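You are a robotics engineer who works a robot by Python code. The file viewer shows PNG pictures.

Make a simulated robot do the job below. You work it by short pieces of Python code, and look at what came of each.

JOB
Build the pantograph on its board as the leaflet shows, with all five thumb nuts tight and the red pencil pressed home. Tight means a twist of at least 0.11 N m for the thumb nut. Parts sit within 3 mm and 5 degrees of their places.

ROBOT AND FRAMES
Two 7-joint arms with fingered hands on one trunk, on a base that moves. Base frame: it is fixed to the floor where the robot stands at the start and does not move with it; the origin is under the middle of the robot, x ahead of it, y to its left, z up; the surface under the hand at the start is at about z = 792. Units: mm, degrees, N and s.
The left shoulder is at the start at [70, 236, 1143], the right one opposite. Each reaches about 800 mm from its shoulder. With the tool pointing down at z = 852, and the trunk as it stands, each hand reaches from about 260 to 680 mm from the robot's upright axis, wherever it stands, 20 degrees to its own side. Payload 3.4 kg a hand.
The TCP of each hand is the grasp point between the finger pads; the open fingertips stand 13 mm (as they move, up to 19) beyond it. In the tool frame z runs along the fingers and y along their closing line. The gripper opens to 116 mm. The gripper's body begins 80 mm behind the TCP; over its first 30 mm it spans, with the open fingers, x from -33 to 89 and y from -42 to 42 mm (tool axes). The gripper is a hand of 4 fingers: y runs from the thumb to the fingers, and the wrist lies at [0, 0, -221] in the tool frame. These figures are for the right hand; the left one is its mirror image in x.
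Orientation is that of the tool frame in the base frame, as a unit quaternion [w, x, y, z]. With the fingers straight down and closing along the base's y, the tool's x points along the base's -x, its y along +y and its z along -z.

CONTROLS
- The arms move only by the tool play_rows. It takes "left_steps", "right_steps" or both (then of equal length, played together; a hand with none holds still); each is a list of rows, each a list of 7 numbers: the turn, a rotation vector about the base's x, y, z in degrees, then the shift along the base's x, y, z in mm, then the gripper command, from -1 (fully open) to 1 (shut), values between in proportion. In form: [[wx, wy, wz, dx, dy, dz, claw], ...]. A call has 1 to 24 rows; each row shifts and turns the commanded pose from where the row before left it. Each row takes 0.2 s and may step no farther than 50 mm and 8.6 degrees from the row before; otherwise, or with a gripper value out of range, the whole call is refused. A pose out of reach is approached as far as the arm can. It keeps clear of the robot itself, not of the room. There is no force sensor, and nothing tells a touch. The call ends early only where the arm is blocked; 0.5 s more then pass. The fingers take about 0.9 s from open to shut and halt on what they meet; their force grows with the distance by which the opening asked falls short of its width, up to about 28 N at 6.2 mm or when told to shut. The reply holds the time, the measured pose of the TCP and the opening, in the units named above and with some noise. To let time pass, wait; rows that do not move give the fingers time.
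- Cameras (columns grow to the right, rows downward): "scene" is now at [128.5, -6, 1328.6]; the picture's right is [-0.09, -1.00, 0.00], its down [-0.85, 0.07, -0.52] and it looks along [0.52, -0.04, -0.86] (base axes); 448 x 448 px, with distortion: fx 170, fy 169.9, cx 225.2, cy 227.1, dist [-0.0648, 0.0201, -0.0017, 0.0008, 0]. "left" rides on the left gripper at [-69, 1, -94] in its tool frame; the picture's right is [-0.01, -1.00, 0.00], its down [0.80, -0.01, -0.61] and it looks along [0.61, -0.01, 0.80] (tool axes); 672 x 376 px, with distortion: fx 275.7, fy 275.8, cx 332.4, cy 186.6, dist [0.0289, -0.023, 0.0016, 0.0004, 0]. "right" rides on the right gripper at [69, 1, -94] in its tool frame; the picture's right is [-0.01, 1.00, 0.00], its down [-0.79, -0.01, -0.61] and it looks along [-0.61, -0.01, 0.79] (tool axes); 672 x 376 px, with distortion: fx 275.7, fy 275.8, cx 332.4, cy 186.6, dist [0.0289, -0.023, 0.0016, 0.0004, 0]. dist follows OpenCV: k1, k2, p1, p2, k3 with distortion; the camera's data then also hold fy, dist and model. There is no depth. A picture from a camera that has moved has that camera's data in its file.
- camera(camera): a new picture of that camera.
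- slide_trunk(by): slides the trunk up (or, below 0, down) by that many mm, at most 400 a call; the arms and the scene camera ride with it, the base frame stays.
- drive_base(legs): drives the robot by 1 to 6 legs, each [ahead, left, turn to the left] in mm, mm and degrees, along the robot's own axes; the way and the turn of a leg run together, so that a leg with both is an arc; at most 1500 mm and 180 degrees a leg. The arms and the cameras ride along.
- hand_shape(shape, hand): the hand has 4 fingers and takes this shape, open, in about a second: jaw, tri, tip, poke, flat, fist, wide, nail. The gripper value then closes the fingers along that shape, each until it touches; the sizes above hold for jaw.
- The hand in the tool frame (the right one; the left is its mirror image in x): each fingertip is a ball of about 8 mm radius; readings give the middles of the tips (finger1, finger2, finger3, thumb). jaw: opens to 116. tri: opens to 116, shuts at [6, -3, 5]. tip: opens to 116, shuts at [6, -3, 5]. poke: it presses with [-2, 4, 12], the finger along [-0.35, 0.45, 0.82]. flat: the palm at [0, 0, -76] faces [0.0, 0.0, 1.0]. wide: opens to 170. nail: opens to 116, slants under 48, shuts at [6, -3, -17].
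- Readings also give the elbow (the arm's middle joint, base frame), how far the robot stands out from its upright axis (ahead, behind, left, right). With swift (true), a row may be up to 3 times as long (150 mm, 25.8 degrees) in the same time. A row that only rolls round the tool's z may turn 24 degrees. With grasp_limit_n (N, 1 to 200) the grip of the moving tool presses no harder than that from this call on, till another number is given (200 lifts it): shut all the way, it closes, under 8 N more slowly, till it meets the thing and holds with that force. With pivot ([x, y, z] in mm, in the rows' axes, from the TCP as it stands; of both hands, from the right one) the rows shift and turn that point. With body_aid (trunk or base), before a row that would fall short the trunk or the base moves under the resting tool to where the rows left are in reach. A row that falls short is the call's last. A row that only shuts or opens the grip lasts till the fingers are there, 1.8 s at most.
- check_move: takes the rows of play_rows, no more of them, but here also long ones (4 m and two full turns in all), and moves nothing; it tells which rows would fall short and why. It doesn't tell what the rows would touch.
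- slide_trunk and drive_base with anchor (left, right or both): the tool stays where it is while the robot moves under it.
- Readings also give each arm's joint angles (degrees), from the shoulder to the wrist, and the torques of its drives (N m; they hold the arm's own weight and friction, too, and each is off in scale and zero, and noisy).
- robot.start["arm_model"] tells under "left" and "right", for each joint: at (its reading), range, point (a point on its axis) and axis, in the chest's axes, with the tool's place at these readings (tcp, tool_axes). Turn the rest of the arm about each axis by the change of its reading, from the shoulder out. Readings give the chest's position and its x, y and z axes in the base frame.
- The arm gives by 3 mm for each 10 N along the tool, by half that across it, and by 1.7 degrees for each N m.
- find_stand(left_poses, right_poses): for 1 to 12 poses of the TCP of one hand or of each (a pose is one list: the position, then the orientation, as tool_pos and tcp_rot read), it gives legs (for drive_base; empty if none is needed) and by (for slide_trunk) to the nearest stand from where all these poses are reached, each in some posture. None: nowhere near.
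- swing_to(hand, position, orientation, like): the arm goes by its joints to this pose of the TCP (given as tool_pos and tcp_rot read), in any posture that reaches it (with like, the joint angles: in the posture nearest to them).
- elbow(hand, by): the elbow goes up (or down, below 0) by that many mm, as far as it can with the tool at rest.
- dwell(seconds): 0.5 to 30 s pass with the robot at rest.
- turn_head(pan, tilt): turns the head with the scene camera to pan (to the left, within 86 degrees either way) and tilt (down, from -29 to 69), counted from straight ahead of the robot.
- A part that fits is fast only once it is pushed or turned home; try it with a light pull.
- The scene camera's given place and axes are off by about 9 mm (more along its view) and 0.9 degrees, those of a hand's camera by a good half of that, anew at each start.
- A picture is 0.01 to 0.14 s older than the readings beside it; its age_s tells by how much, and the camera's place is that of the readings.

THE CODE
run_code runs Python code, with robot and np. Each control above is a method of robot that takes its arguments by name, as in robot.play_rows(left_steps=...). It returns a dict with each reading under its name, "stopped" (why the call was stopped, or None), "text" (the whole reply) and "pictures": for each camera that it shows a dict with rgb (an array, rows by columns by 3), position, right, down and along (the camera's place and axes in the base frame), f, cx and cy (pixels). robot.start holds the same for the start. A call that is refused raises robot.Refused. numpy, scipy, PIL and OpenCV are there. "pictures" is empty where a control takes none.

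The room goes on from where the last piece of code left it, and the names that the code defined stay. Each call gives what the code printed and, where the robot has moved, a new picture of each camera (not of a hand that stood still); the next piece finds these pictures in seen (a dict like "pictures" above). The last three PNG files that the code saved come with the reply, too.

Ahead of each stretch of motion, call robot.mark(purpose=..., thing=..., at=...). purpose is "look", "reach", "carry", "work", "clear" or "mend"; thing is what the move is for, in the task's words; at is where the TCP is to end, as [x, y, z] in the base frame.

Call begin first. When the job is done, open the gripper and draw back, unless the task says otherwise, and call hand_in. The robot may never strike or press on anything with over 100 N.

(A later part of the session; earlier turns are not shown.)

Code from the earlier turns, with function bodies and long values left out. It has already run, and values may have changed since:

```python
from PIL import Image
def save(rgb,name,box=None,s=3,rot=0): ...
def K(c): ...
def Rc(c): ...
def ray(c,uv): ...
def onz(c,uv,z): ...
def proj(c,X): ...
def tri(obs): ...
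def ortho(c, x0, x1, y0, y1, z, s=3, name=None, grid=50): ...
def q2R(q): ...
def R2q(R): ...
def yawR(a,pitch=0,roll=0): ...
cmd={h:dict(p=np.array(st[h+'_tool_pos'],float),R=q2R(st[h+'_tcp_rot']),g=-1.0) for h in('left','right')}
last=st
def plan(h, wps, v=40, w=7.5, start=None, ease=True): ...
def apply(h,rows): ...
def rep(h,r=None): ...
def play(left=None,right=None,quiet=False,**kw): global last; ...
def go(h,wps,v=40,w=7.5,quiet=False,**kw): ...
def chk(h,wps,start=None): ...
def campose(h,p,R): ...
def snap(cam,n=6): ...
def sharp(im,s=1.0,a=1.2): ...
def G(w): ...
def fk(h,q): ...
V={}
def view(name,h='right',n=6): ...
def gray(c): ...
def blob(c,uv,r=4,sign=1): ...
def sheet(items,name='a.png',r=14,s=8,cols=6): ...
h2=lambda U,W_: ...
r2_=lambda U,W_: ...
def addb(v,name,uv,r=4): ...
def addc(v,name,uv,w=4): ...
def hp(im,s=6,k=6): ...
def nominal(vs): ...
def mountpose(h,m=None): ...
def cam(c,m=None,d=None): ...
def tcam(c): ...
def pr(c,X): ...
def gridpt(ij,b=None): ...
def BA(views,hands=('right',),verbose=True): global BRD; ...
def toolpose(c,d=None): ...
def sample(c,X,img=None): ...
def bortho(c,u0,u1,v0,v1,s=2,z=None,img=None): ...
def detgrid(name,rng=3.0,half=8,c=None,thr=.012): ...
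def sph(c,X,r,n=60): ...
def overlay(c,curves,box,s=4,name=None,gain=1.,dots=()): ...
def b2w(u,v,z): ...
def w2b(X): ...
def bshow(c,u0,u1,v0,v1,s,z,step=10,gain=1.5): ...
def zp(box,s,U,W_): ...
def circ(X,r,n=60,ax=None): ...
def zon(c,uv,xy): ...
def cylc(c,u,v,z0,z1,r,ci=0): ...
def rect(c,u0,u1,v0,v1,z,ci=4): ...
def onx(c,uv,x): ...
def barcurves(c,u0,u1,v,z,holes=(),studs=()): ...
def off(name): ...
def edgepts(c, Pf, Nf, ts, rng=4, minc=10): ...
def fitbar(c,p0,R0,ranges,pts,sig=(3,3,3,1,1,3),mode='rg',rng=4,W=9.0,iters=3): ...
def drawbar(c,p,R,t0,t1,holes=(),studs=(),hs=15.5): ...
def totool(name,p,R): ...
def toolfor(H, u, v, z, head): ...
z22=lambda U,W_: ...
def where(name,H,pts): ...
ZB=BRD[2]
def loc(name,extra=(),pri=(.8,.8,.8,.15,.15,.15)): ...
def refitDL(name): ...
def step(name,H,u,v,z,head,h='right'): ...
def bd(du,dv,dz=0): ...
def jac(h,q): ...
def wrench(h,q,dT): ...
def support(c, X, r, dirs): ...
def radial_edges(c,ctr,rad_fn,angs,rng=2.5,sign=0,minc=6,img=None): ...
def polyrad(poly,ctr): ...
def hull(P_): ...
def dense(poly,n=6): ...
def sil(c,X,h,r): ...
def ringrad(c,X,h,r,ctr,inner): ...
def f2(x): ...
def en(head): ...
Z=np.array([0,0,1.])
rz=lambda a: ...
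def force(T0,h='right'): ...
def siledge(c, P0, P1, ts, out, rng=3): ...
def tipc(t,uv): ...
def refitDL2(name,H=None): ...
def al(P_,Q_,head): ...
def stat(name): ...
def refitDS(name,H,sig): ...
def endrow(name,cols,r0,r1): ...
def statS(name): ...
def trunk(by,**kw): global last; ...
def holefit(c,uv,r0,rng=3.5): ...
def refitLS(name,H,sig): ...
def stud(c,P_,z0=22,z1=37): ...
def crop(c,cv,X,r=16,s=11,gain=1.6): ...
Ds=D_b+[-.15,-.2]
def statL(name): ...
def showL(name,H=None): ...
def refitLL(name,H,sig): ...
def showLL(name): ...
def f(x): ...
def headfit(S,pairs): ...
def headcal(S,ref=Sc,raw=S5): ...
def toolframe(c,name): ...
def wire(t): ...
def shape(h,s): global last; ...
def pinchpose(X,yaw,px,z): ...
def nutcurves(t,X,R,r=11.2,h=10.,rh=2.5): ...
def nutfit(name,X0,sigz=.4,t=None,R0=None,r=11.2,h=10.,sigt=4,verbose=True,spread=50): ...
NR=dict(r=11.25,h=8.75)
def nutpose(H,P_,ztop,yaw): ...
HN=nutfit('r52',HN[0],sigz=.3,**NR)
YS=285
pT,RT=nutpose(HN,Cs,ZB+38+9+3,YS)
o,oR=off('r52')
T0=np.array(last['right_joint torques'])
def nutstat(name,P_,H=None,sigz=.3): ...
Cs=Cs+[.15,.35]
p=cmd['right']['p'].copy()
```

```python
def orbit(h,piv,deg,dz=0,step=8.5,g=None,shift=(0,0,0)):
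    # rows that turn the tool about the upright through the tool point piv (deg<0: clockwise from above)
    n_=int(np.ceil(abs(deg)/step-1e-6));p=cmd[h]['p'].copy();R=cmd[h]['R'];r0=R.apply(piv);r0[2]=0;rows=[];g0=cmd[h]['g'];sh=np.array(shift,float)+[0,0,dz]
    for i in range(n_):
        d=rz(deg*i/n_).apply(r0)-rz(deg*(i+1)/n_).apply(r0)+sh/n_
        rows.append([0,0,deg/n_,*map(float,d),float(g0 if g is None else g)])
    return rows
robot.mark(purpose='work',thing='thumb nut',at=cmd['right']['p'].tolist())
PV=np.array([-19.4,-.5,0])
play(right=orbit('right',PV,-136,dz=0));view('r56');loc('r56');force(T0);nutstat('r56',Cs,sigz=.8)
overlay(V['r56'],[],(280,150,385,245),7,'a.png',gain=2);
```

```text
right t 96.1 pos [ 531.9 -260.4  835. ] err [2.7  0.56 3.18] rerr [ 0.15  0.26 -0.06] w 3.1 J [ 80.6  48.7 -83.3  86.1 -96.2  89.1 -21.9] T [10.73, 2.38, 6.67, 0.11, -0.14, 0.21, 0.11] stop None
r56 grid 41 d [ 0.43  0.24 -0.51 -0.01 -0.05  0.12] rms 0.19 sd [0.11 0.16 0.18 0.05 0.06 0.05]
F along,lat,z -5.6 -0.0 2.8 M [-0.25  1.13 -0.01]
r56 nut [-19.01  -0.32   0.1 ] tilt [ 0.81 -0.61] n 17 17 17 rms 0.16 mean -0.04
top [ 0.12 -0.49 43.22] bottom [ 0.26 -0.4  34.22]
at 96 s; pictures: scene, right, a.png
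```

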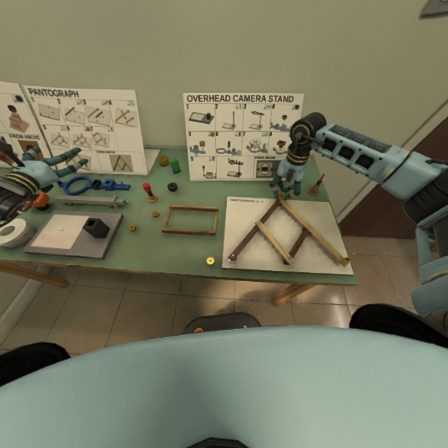

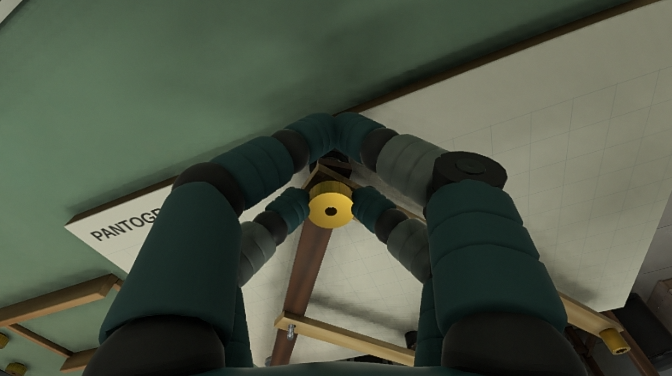

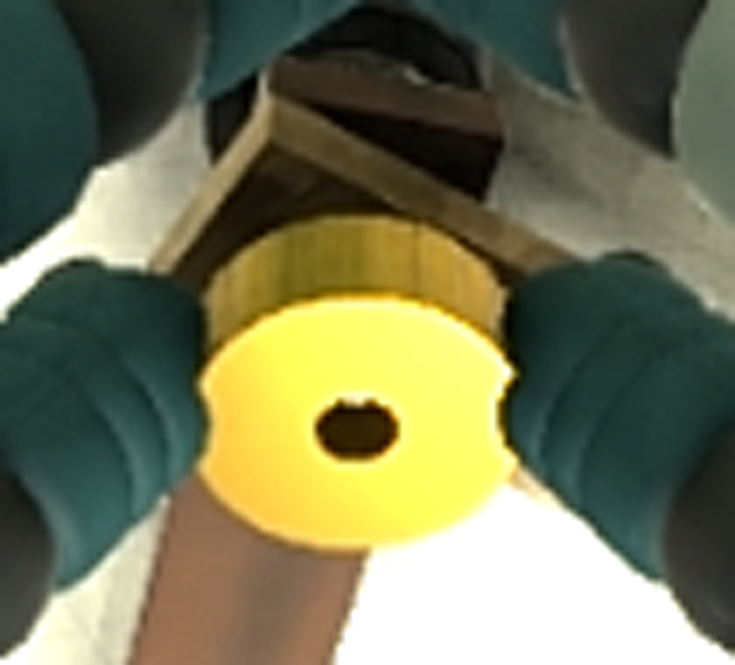

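```python
def spin(h,piv,deg,dz=0,step=20,**kw):
    global last
    n_=int(np.ceil(abs(deg)/step-1e-6));r0=cmd[h]['R'].apply(piv);r0[2]=0
    rows=[[0,0,deg/n_,0,0,dz/n_,float(cmd[h]['g'])]]*n_
    last=robot.play_rows(**{h+'_steps':rows},pivot=r0.tolist(),**kw)
    cmd[h]['p']=cmd[h]['p']+r0-rz(deg).apply(r0)+[0,0,dz];cmd[h]['R']=rz(deg)*cmd[h]['R']
    if last['stopped']: print('STOPPED',last['text'])
    rep(h)
def nutz(name,P_,X0):
    t=tcam(name);hole=blob(t,pr(t,X0)[0],9 if X0[0]>0 else 8);c=cam(name);X=zon(c,hole,b2w(*P_,0));tp,tR=toolpose(V[name])
    print(name,'nut top over board',round(X[2]-ZB,2),'off axis',(w2b(X)[:2]-P_),'in tool',tR.inv().apply(X-tp),'TCP over board',round(tp[2]-ZB,2));return X[2]-ZB
nutz('r55',Cs,[-19.4,-.5,1]);nutz('r56',Cs,[-19.4,-.5,0])
try:
    spin('right',PV,-180,step=18)
except robot.Refused as ex:
    print('refused',ex);play(right=orbit('right',PV,-178))
view('r57');loc('r57');force(T0);nutstat('r57',Cs,sigz=1.2);nutz('r57',Cs,[-19.4,-.5,0])
overlay(V['r57'],[],(280,150,385,245),7,'a.png',gain=2);
```

```text
r55 nut top over board 43.21 off axis [-0.07 -0.03] in tool [-19.7   -0.53   1.49] TCP over board 44.68
r56 nut top over board 42.95 off axis [-0.15 -0.38] in tool [-19.31  -0.32   0.37] TCP over board 43.33
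refused row 1 steps farther than a row can; nothing moved
right t 100.8 pos [ 497.1 -240.6  833.3] err [1.04 0.15 1.48] rerr [-0.34 -0.1  -0.17] w 3.1 J [ 76.4  51.3 -79.2  96.4 -98.6  91.1 163.3] T [10.21, 2.05, 6.45, 0.99, 0.33, 0.01, 0.12] stop None
r57 grid 27 d [ 0.45  0.76  0.44 -0.03 -0.02  0.02] rms 0.26 sd [0.11 0.09 0.08 0.05 0.11 0.02]
F along,lat,z -8.5 1.7 3.6 M [-0.67  1.73 -0.01]
r57 nut [-20.08  -0.42   0.88] tilt [-0.17  1.67] n 17 17 17 rms 0.63 mean -0.09
top [ 0.14 -0.13 41.63] bottom [ 0.39 -0.24 32.64]
r57 nut top over board 42.08 off axis [-0.04 -0.1 ] in tool [-19.9   -0.45   0.43] TCP over board 42.47
at 101 s; pictures: scene, right, a.png
```

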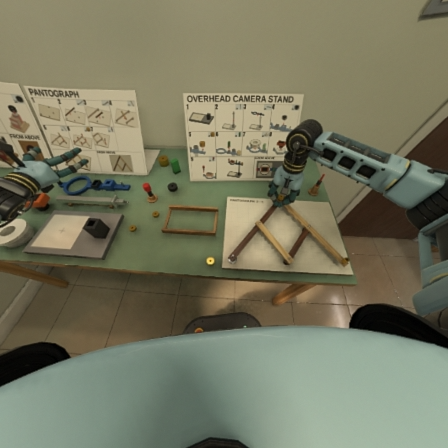

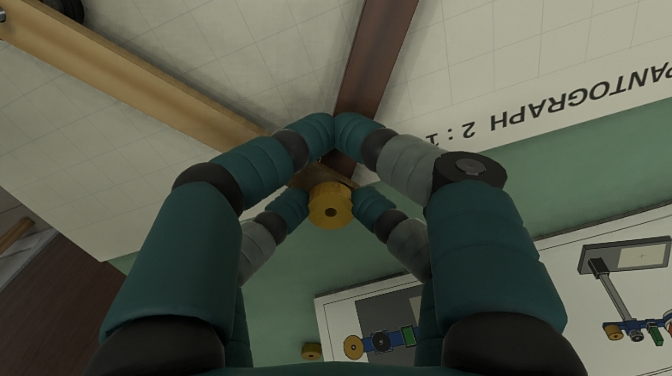

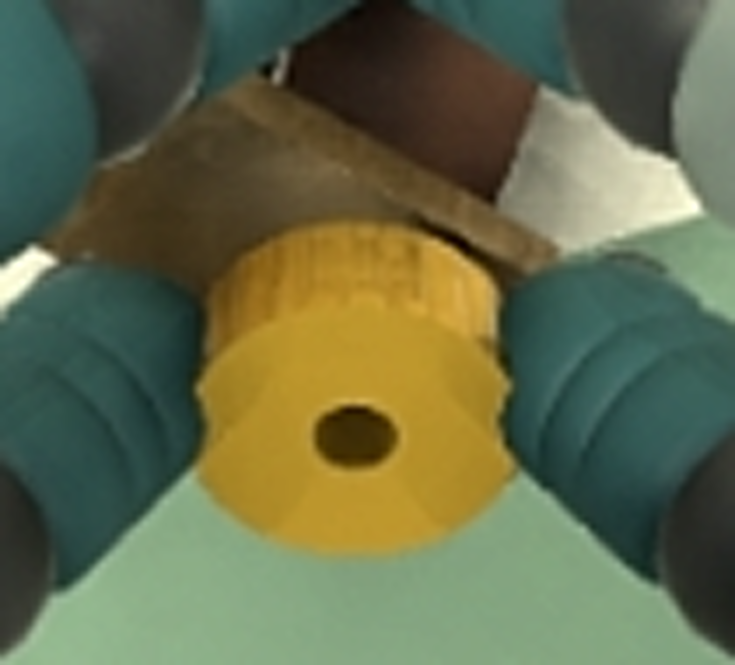

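```python
def center(name,P_,PV,ztcp):
    # shift of the command that puts the pinch on the stud's axis and the TCP at ztcp over the board
    tp,tR=toolpose(V[name]);d=b2w(*P_,0)-(tp+tR.apply(PV));d[2]=ZB+ztcp-tp[2];return d
p=cmd['right']['p'].copy()
rows=[[0,0,0,0,0,1.2,G(38)]];play(right=rows,quiet=True)
play(right=orbit('right',PV,322,step=20.2),swift=True);view('r58');loc('r58');zt=nutz('r58',Cs,[-19.4,-.5,0]);T0=np.array(last['right_joint torques'])
d=center('r58',Cs,PV,zt+1.2);print(d)
overlay(V['r58'],[],(260,140,405,255),6,'a.png',gain=2);
```

```text
right t 105.5 pos [ 508.4 -233.6  833.2] err [ 2.75 -1.08  0.18] rerr [-0.16  0.2  -0.  ] w 38.3 J [  81.3   49.1  -85.6   93.2  -95.7   88.2 -159.1] T [12.89, 1.4, 7.86, 0.23, 0.02, 0.05, 0.14] stop None
r58 grid 16 d [-0.4   0.97  0.46  0.1  -0.   -0.07] rms 0.29 sd [0.12 0.12 0.25 0.08 0.11 0.04]
r58 nut top over board 42.44 off axis [0.11 0.07] in tool [-18.65  -0.21   0.08] TCP over board 42.57
[-0.14  0.76  1.08]
at 105 s; pictures: scene, right, a.png
```

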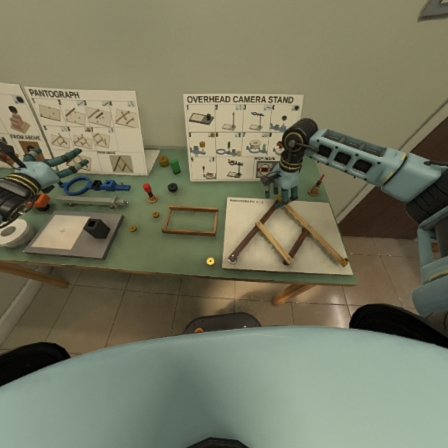

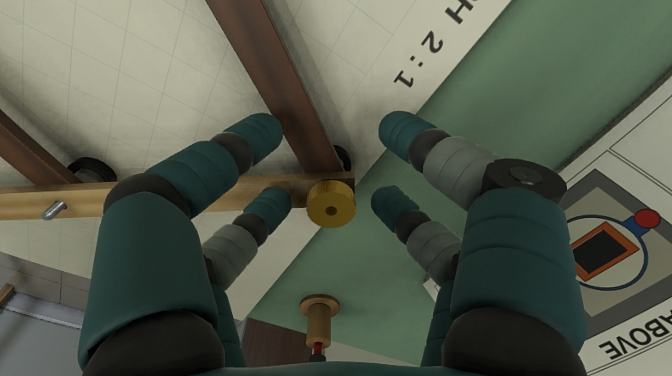

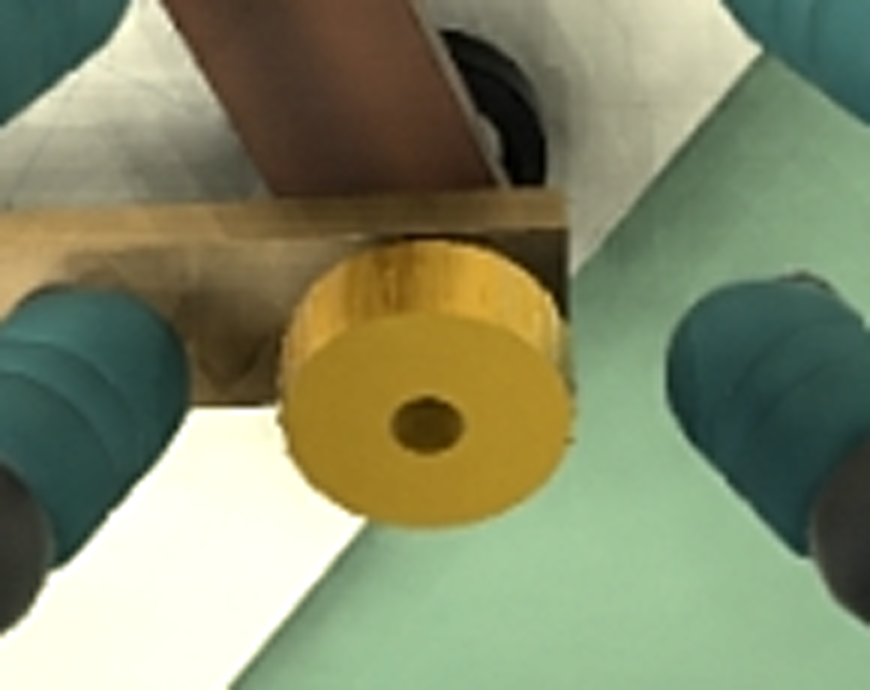

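```python
cnt=[58]
def nv(h='right'):
    cnt[0]+=1;k=h[0]+str(cnt[0]);view(k,h,4);return k
def twist(h,T0,PV,T=None):
    q=last[h+'_joint angles'];dT=np.array(last[h+'_joint torques'] if T is None else T)-T0;J=jac(h,q);r=cmd[h]['R'].apply(PV)/1000
    # force at the nut and a twist about the upright
    A=np.array([[*(J[i,:3]+np.cross(J[i,3:],r)),J[i,5]] for i in range(7)]);w=1/np.array([.6,.8,.5,.5,.1,.1,.04])
    x=np.linalg.lstsq(-A*w[:,None],dT*w,rcond=None)[0];return x
def qloc(k):
    import io,contextlib
    with contextlib.redirect_stdout(io.StringIO()): loc(k)
def stroke(h,PV,deg,d=(0,0,0),dz=-.7,N=15):
    play(**{h:[[0,0,0,*map(float,d),cmd[h]['g']],[0,0,0,0,0,0,1.0]]},grasp_limit_n=N,quiet=True)
    play(**{h:orbit(h,PV,-deg,dz=dz,step=13.7)},swift=True,quiet=True)
def back(h,PV,deg,w=36,dz=0):
    play(**{h:[[0,0,0,0,0,0,G(w)]]},quiet=True)
    play(**{h:orbit(h,PV,deg,dz=dz,step=20.5)},swift=True,quiet=True)
PV=np.array([-19.,-.3,0]);TZ=np.array([12.6,1.6,7.8,.4,0,.03,.08]);k='r58'
for i in range(3):
    d=center(k,Cs,PV,max(zt+1.2,41.2));stroke('right',PV,326,d*[.7,.7,1]);k=nv();qloc(k);print('J7',last['right_joint angles'][6],last['right_joint torques'],'twist',twist('right',TZ,PV));nutz(k,Cs,[-19,-.5,1]);ka=k
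    back('right',PV,326);k=nv();qloc(k);zt=nutz(k,Cs,[-19,-.5,1])
Image.fromarray(np.hstack([overlay(V[q],[],(270,140,395,255),6,gain=2) for q in(ka,k)])).save('a.png')
```

```text
J7 167.3 [13.07, 3.04, 8.75, -0.28, -0.95, 0.05, 0.13] twist [-2.79  2.96 -0.75  0.03]
r59 nut top over board 43.99 off axis [0.39 0.86] in tool [-20.69   0.17  -0.41] TCP over board 43.64
r60 nut top over board 40.91 off axis [0.48 0.3 ] in tool [-19.74   0.63   4.01] TCP over board 44.93
J7 167.0 [11.59, -3.75, 8.68, -0.5, -1.32, -3.98, 0.05] twist [-17.89  -7.99  11.43   0.28]
r61 nut top over board 44.85 off axis [-3.8  -7.69] in tool [-21.26  -3.4   -0.02] TCP over board 44.88
r62 nut top over board 40.57 off axis [1.34 0.86] in tool [-20.07   0.6    4.42] TCP over board 45.09
J7 165.9 [13.13, -4.14, 9.8, -0.62, -1.84, -4.63, 0.26] twist [-21.45  -8.49  10.35   0.53]
r63 nut top over board 40.76 off axis [-4.1  -8.82] in tool [-22.76  -2.78   0.21] TCP over board 41.06
r64 nut top over board 31.86 off axis [-0.42 -0.28] in tool [-19.06   0.75   7.65] TCP over board 39.42
at 148 s; pictures: scene, a.png
```

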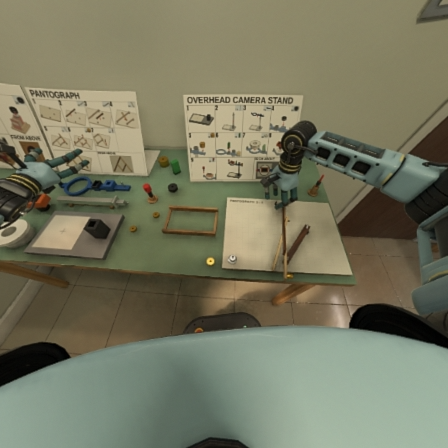

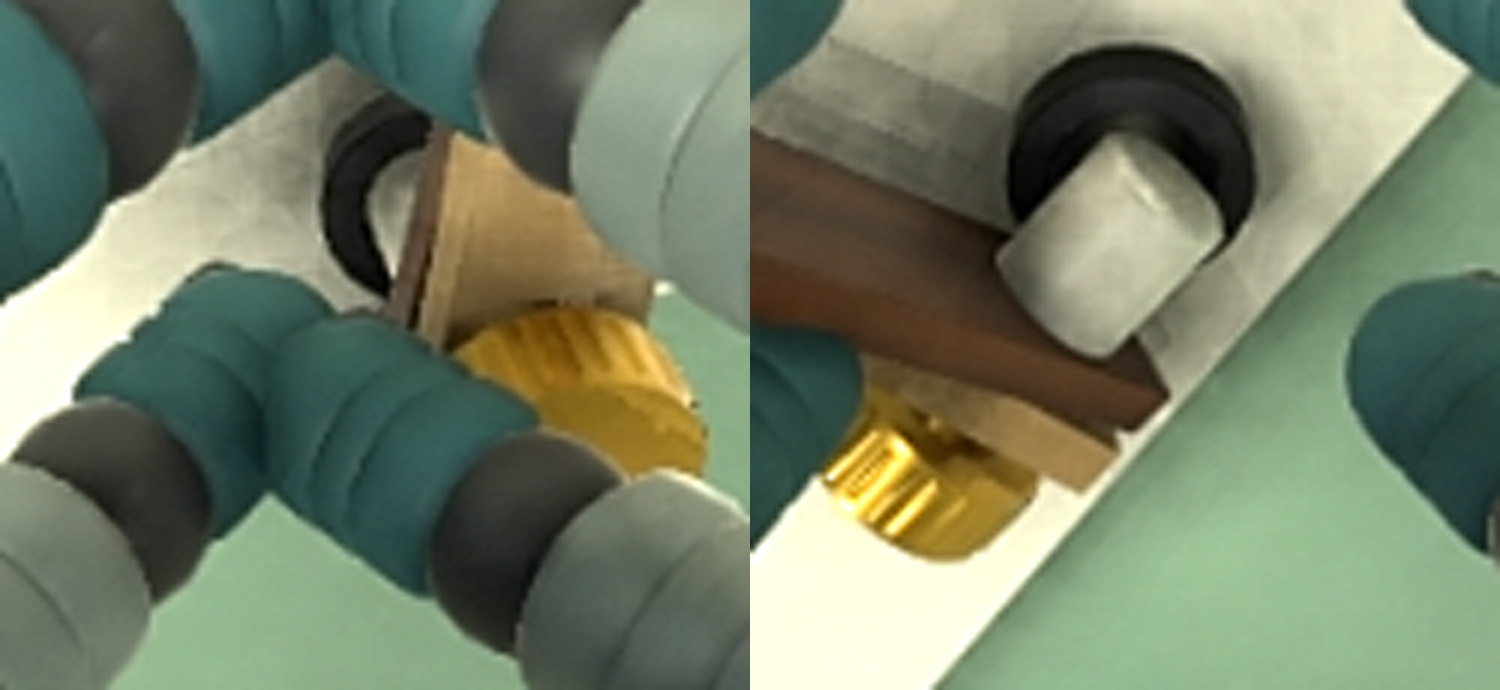

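```python
S7=snap('scene',12);save(sharp(S7['rgb']),'a.png',(200,150,370,295),9)
save(np.clip(V['r64']['rgb']*1.5,0,255).astype('u1'),'b.png',None,2.2)
Image.fromarray(np.vstack([np.hstack([overlay(V[q],[],(230,100,430,280),2.6,gain=1.8) for q in r_]) for r_ in(('r59','r60','r61'),('r62','r63','r64'))])).save('c.png')
for q in('r58','r59','r60','r61','r62','r63','r64'): print(q,V[q]['cp'],V[q]['tp'],toolpose(V[q])[0],V[q]['tips'].tolist(),V[q]['J'])
```

```text
r58 [ 505.65 -232.52  833.02] [ 508.4 -233.6  833.2] [ 508.43 -232.52  833.64] [[19.0, 27.0, 5.1], [-19.2, 27.6, 4.1], [-19.0, -27.3, 3.8], [19.7, -27.4, 4.6]] [81.3, 49.1, -85.6, 93.2, -95.7, 88.2, -159.1]
r59 [ 496.92 -239.33  833.4 ] [ 499.5 -236.8  834.4] [ 498.51 -237.88  834.72] [[19.1, 5.6, 4.4], [-18.8, 16.0, 4.3], [-18.8, -16.2, 4.3], [18.7, -4.2, 4.1]] [75.9, 50.7, -78.1, 96.0, -98.6, 92.1, 167.3]
r60 [ 505.54 -232.31  833.4 ] [ 508.1 -232.   835.1] [ 507.74 -231.62  836.  ] [[19.5, 25.9, 5.2], [-19.2, 26.2, 4.8], [-18.7, -27.2, 5.2], [17.9, -25.4, 5.7]] [81.8, 49.1, -86.1, 93.6, -95.5, 88.1, -158.5]
r61 [ 497.35 -239.72  829.88] [ 493.3 -243.3  835.4] [ 494.44 -242.31  835.95] [[18.2, 1.6, 3.8], [-18.6, -4.7, -1.3], [-19.6, -10.7, 5.3], [18.6, -7.6, 6.2]] [75.7, 51.3, -78.1, 96.2, -98.6, 92.0, 167.0]
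r62 [ 505.96 -232.69  829.88] [ 508.6 -232.9  835.8] [ 508.48 -230.99  836.16] [[18.9, 26.1, 4.8], [-19.5, 26.3, 4.3], [-18.6, -27.6, 4.7], [17.9, -21.8, 4.1]] [81.4, 49.0, -85.2, 93.2, -95.5, 88.6, -159.2]
r63 [ 497.17 -240.58  825.86] [ 492.  -245.4  832.9] [ 492.09 -243.4   832.14] [[19.4, 2.9, 4.5], [-18.9, -1.6, 0.2], [-18.4, -9.6, 7.6], [18.0, -6.6, 4.6]] [74.1, 51.4, -77.1, 96.4, -99.5, 92.0, 165.9]
r64 [ 505.78 -233.56  825.86] [ 507.1 -234.1  830.4] [ 506.62 -232.81  830.49] [[19.0, 25.7, 4.3], [-19.1, 25.7, 5.4], [-19.4, -29.4, 5.0], [17.5, -26.1, 3.4]] [81.1, 49.1, -86.2, 93.4, -96.2, 87.7, -159.4]
at 148 s; pictures: a.png, b.png, c.png
```

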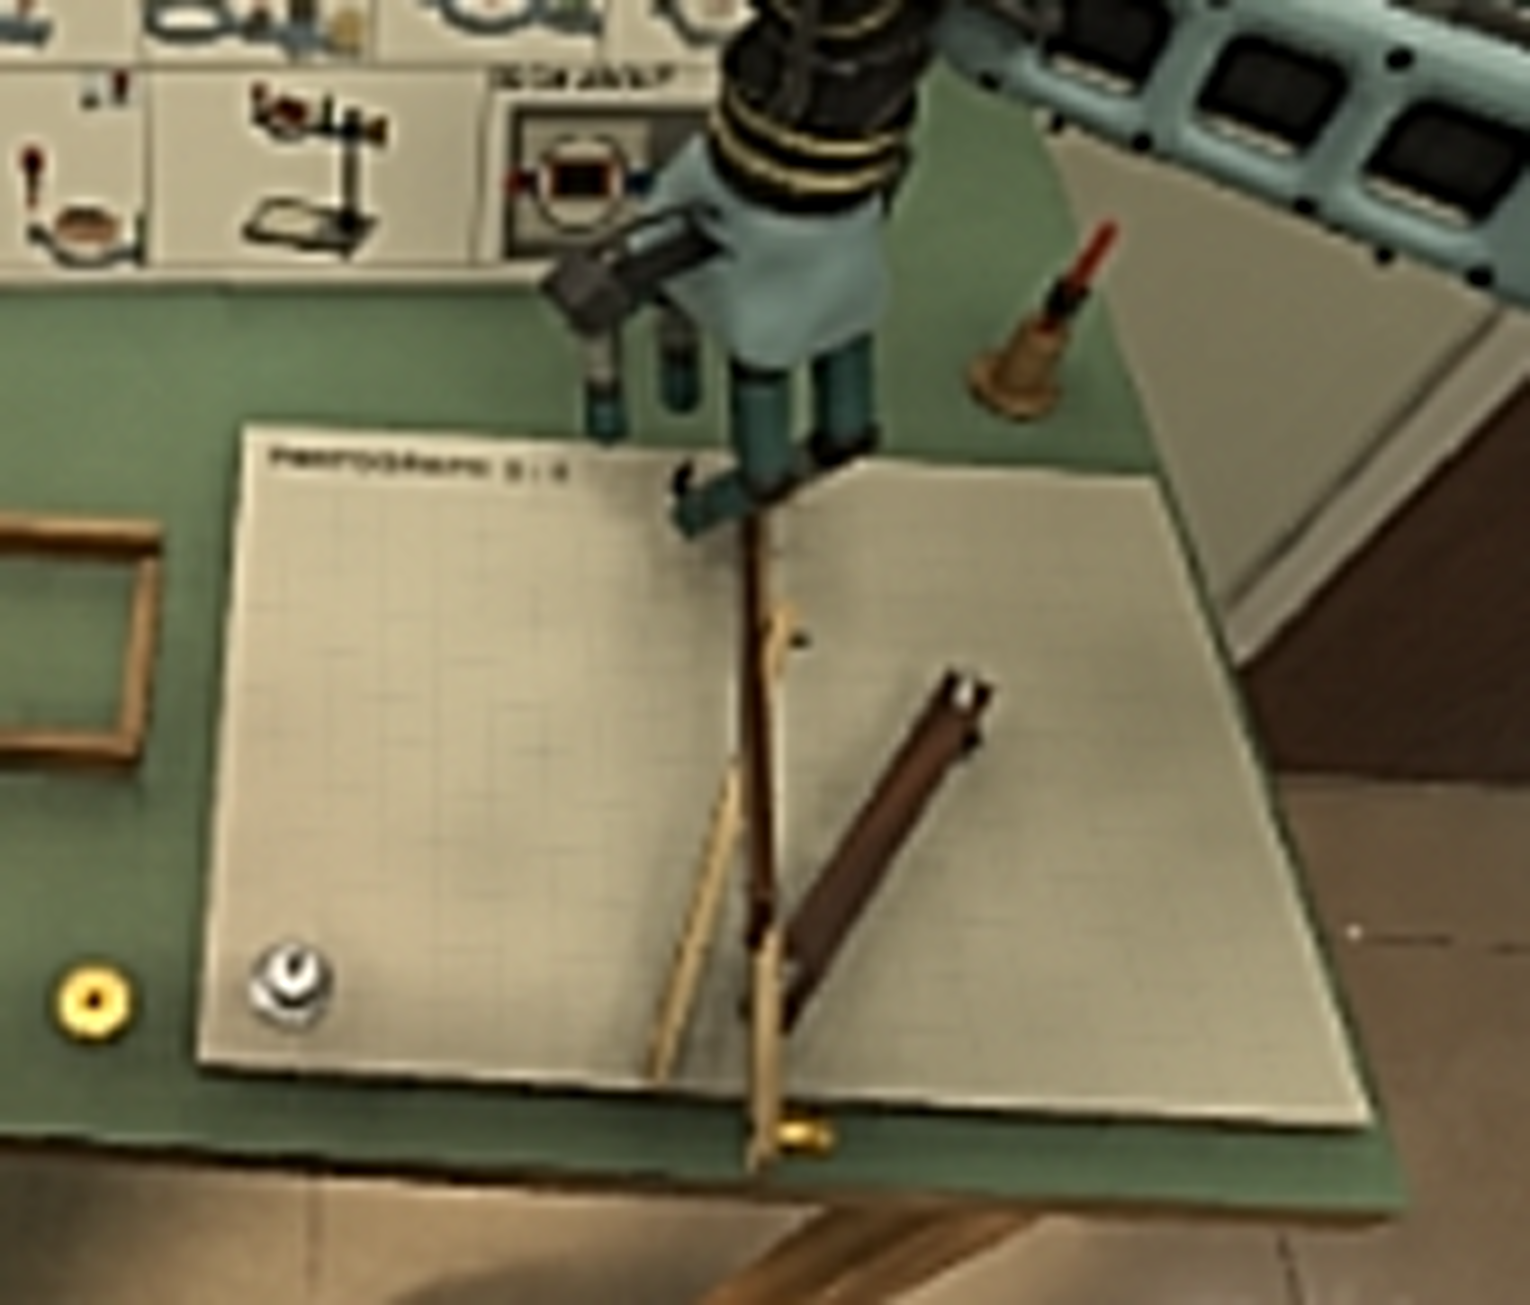

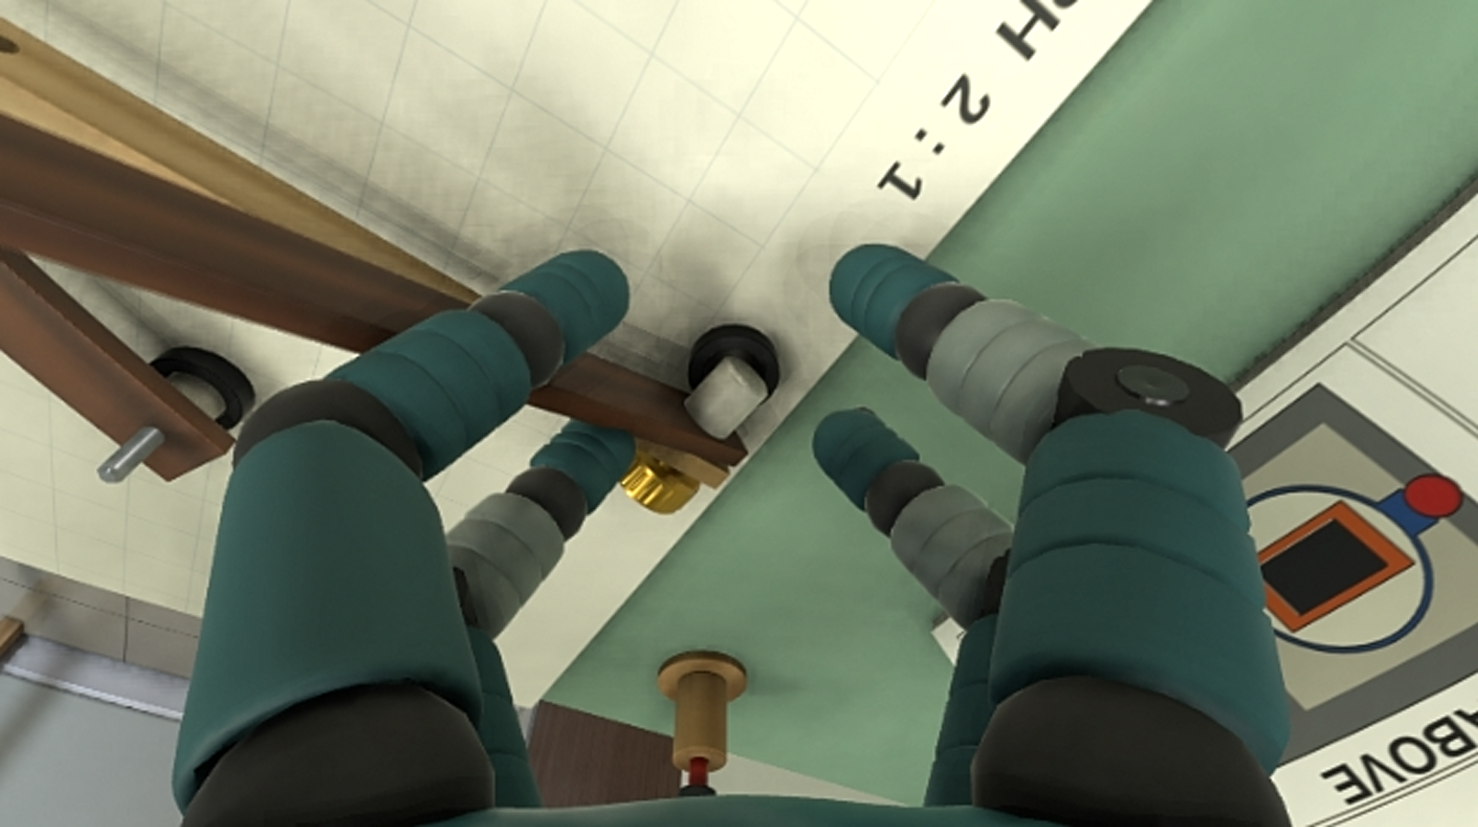

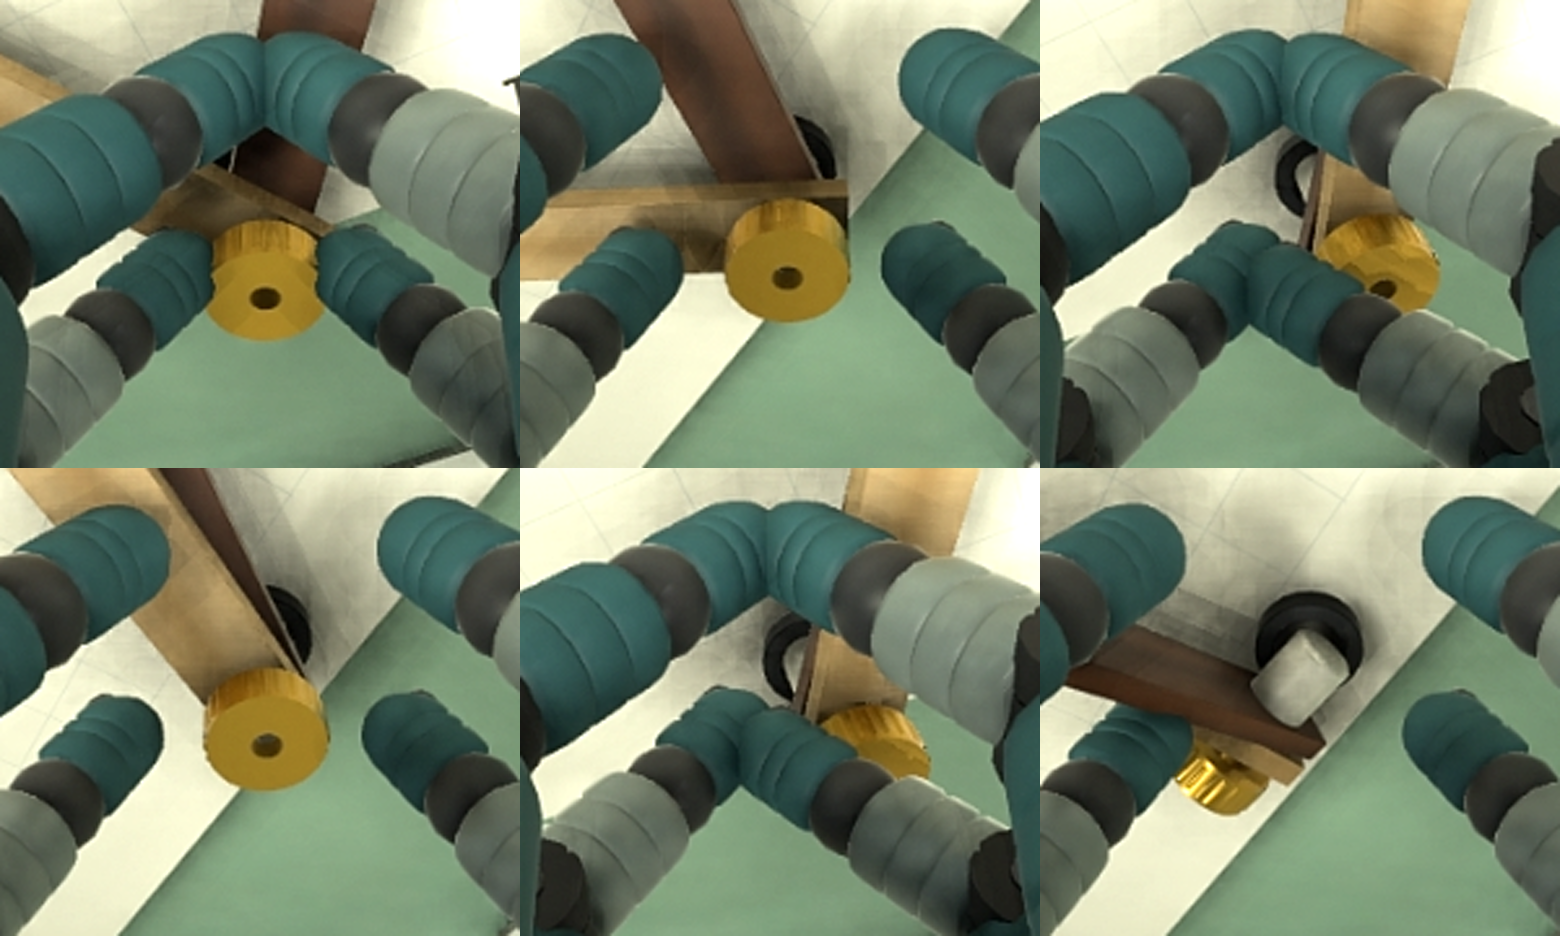

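```python
p=cmd['right']['p'].copy()
robot.mark(purpose='mend',thing='dark long bar',at=(p+60*Z).tolist())
go('right',[(p+14*Z,None,None)],v=3.5);k=nv();loc(k);print(k)
save(np.clip(V[k]['rgb']*1.5,0,255).astype('u1'),'b.png',None,2.2)
S8=snap('scene',8);save(sharp(S8['rgb']),'a.png',(240,180,340,290),9)
```

```text
right t 149.6 pos [ 507.8 -233.9  842.7] err [ 2.02 -0.34  2.84] rerr [-0.28  0.01  0.31] w 35.9 J [  82.    49.6  -85.3   94.2  -95.3   88.9 -159. ] T [13.04, 1.9, 8.52, 0.72, 0.11, 0.11, 0.1] stop None
r65 grid 17 d [-0.56  0.77  0.05  0.06 -0.06  0.01] rms 0.29 sd [0.14 0.11 0.26 0.08 0.12 0.03]
r65
at 150 s; pictures: scene, right, b.png, a.png
```

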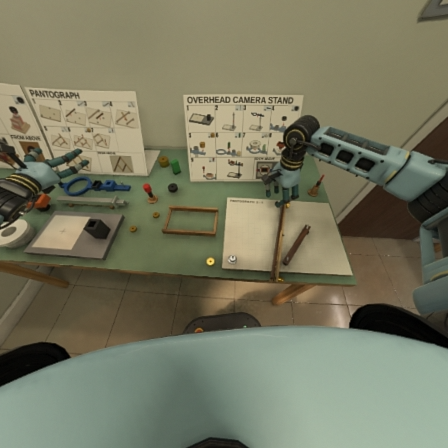

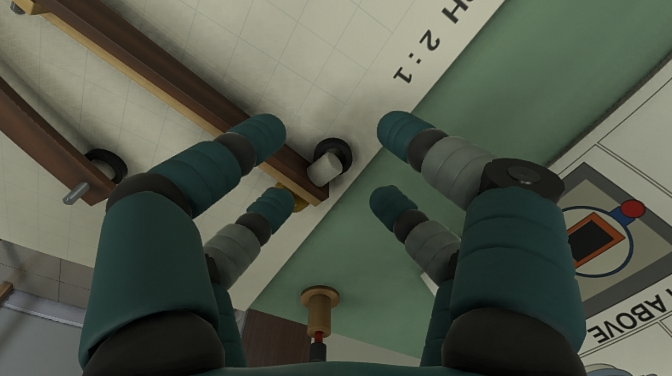

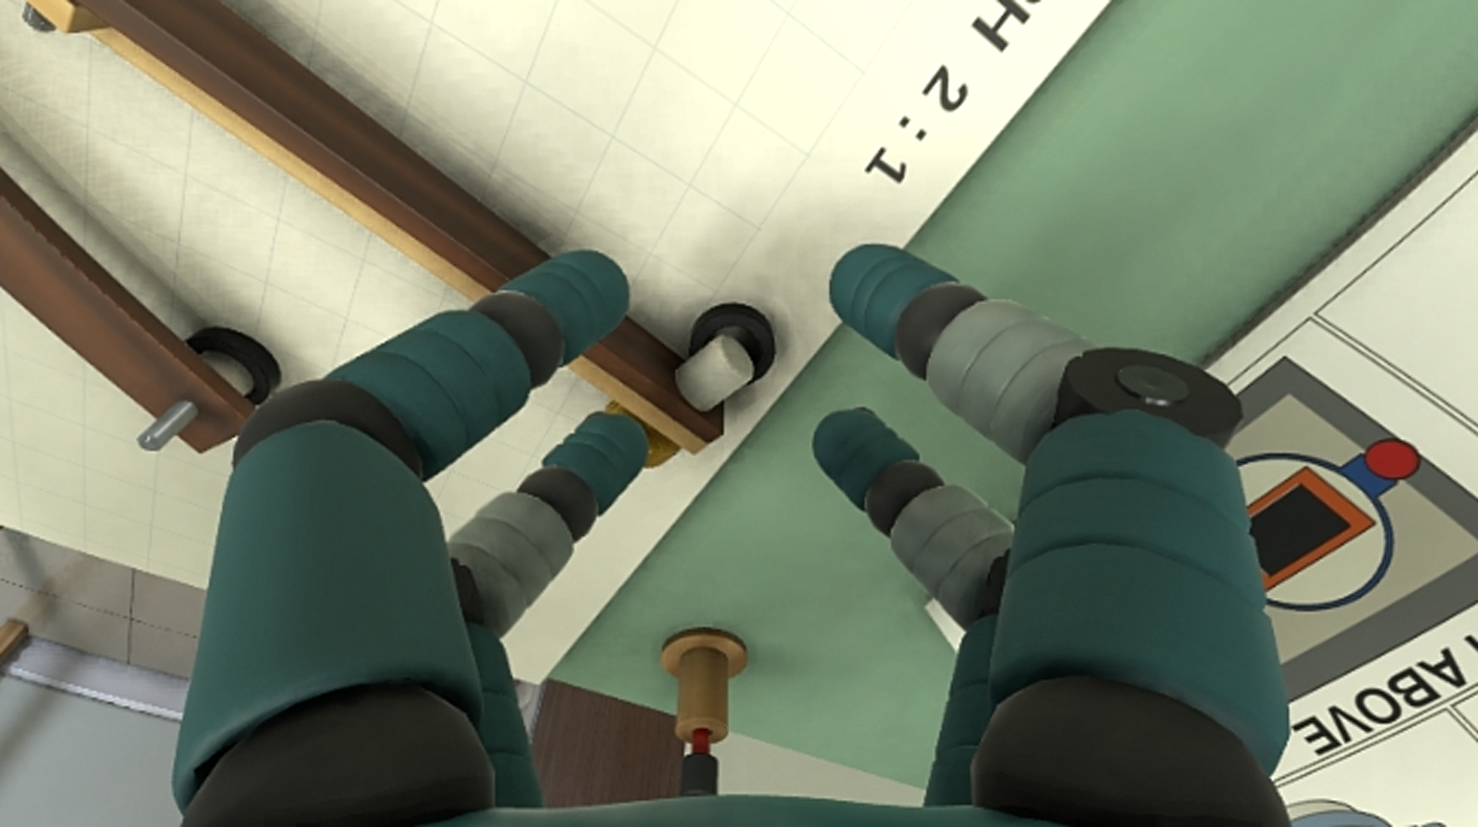

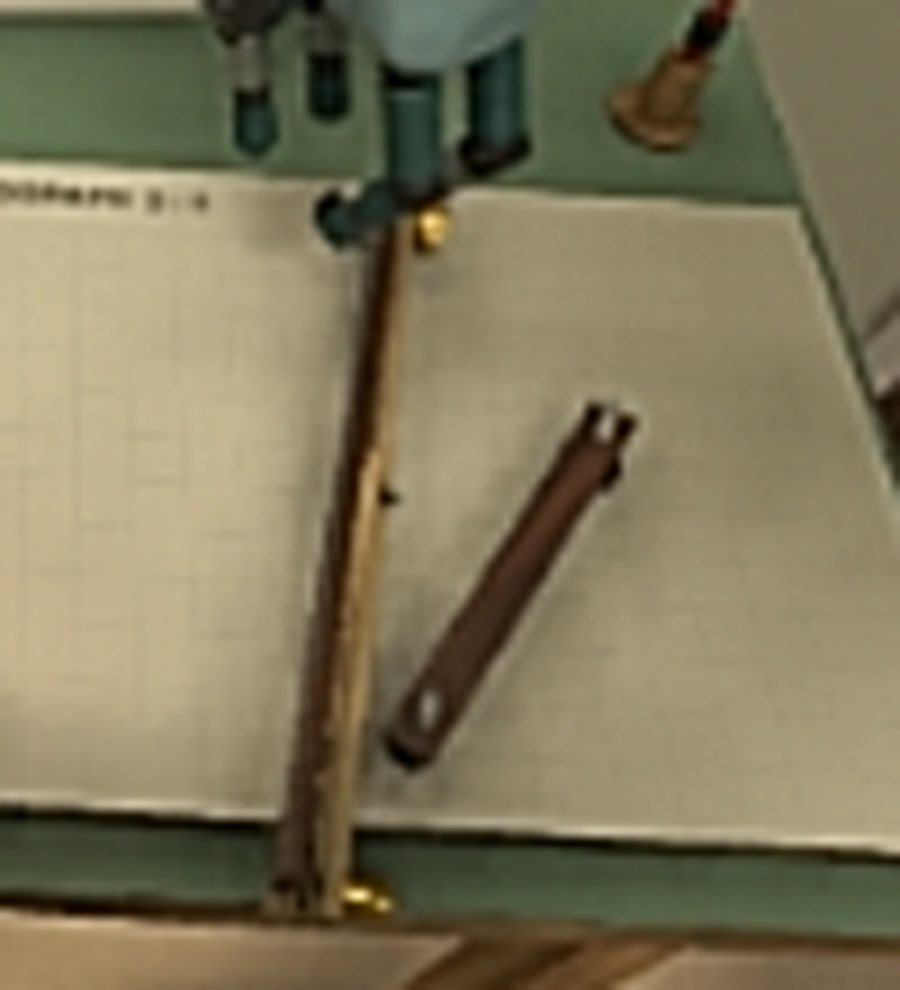

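```python
p=cmd['right']['p'].copy()
robot.mark(purpose='mend',thing='dark long bar',at=[440,-240,880])
go('right',[(p+[0,0,30],None,None),([440,-240,885],yawR(169),G(60))],w=8.3);k=nv();loc(k);print(k)
save(np.clip(V[k]['rgb']*1.5,0,255).astype('u1'),'b.png',None,2.2)
overlay(V[k],[],(260,0,410,330),4,'a.png',1.7);
```

```text
right t 153.4 pos [ 440.3 -238.8  887.8] err [0.3 1.2 2.8] rerr [-0.1   0.13 -0.02] w 59.7 J [ 85.9  60.5 -82.9 112.7 -90.7  94.  -27.1] T [10.09, 1.9, 7.98, 0.09, -0.1, 0.07, 0.1] stop None
r66 grid 67 d [ 0.34  0.62 -0.41  0.01 -0.1   0.05] rms 0.23 sd [0.12 0.11 0.06 0.04 0.07 0.02]
r66
at 153 s; pictures: scene, right, b.png, a.png
```

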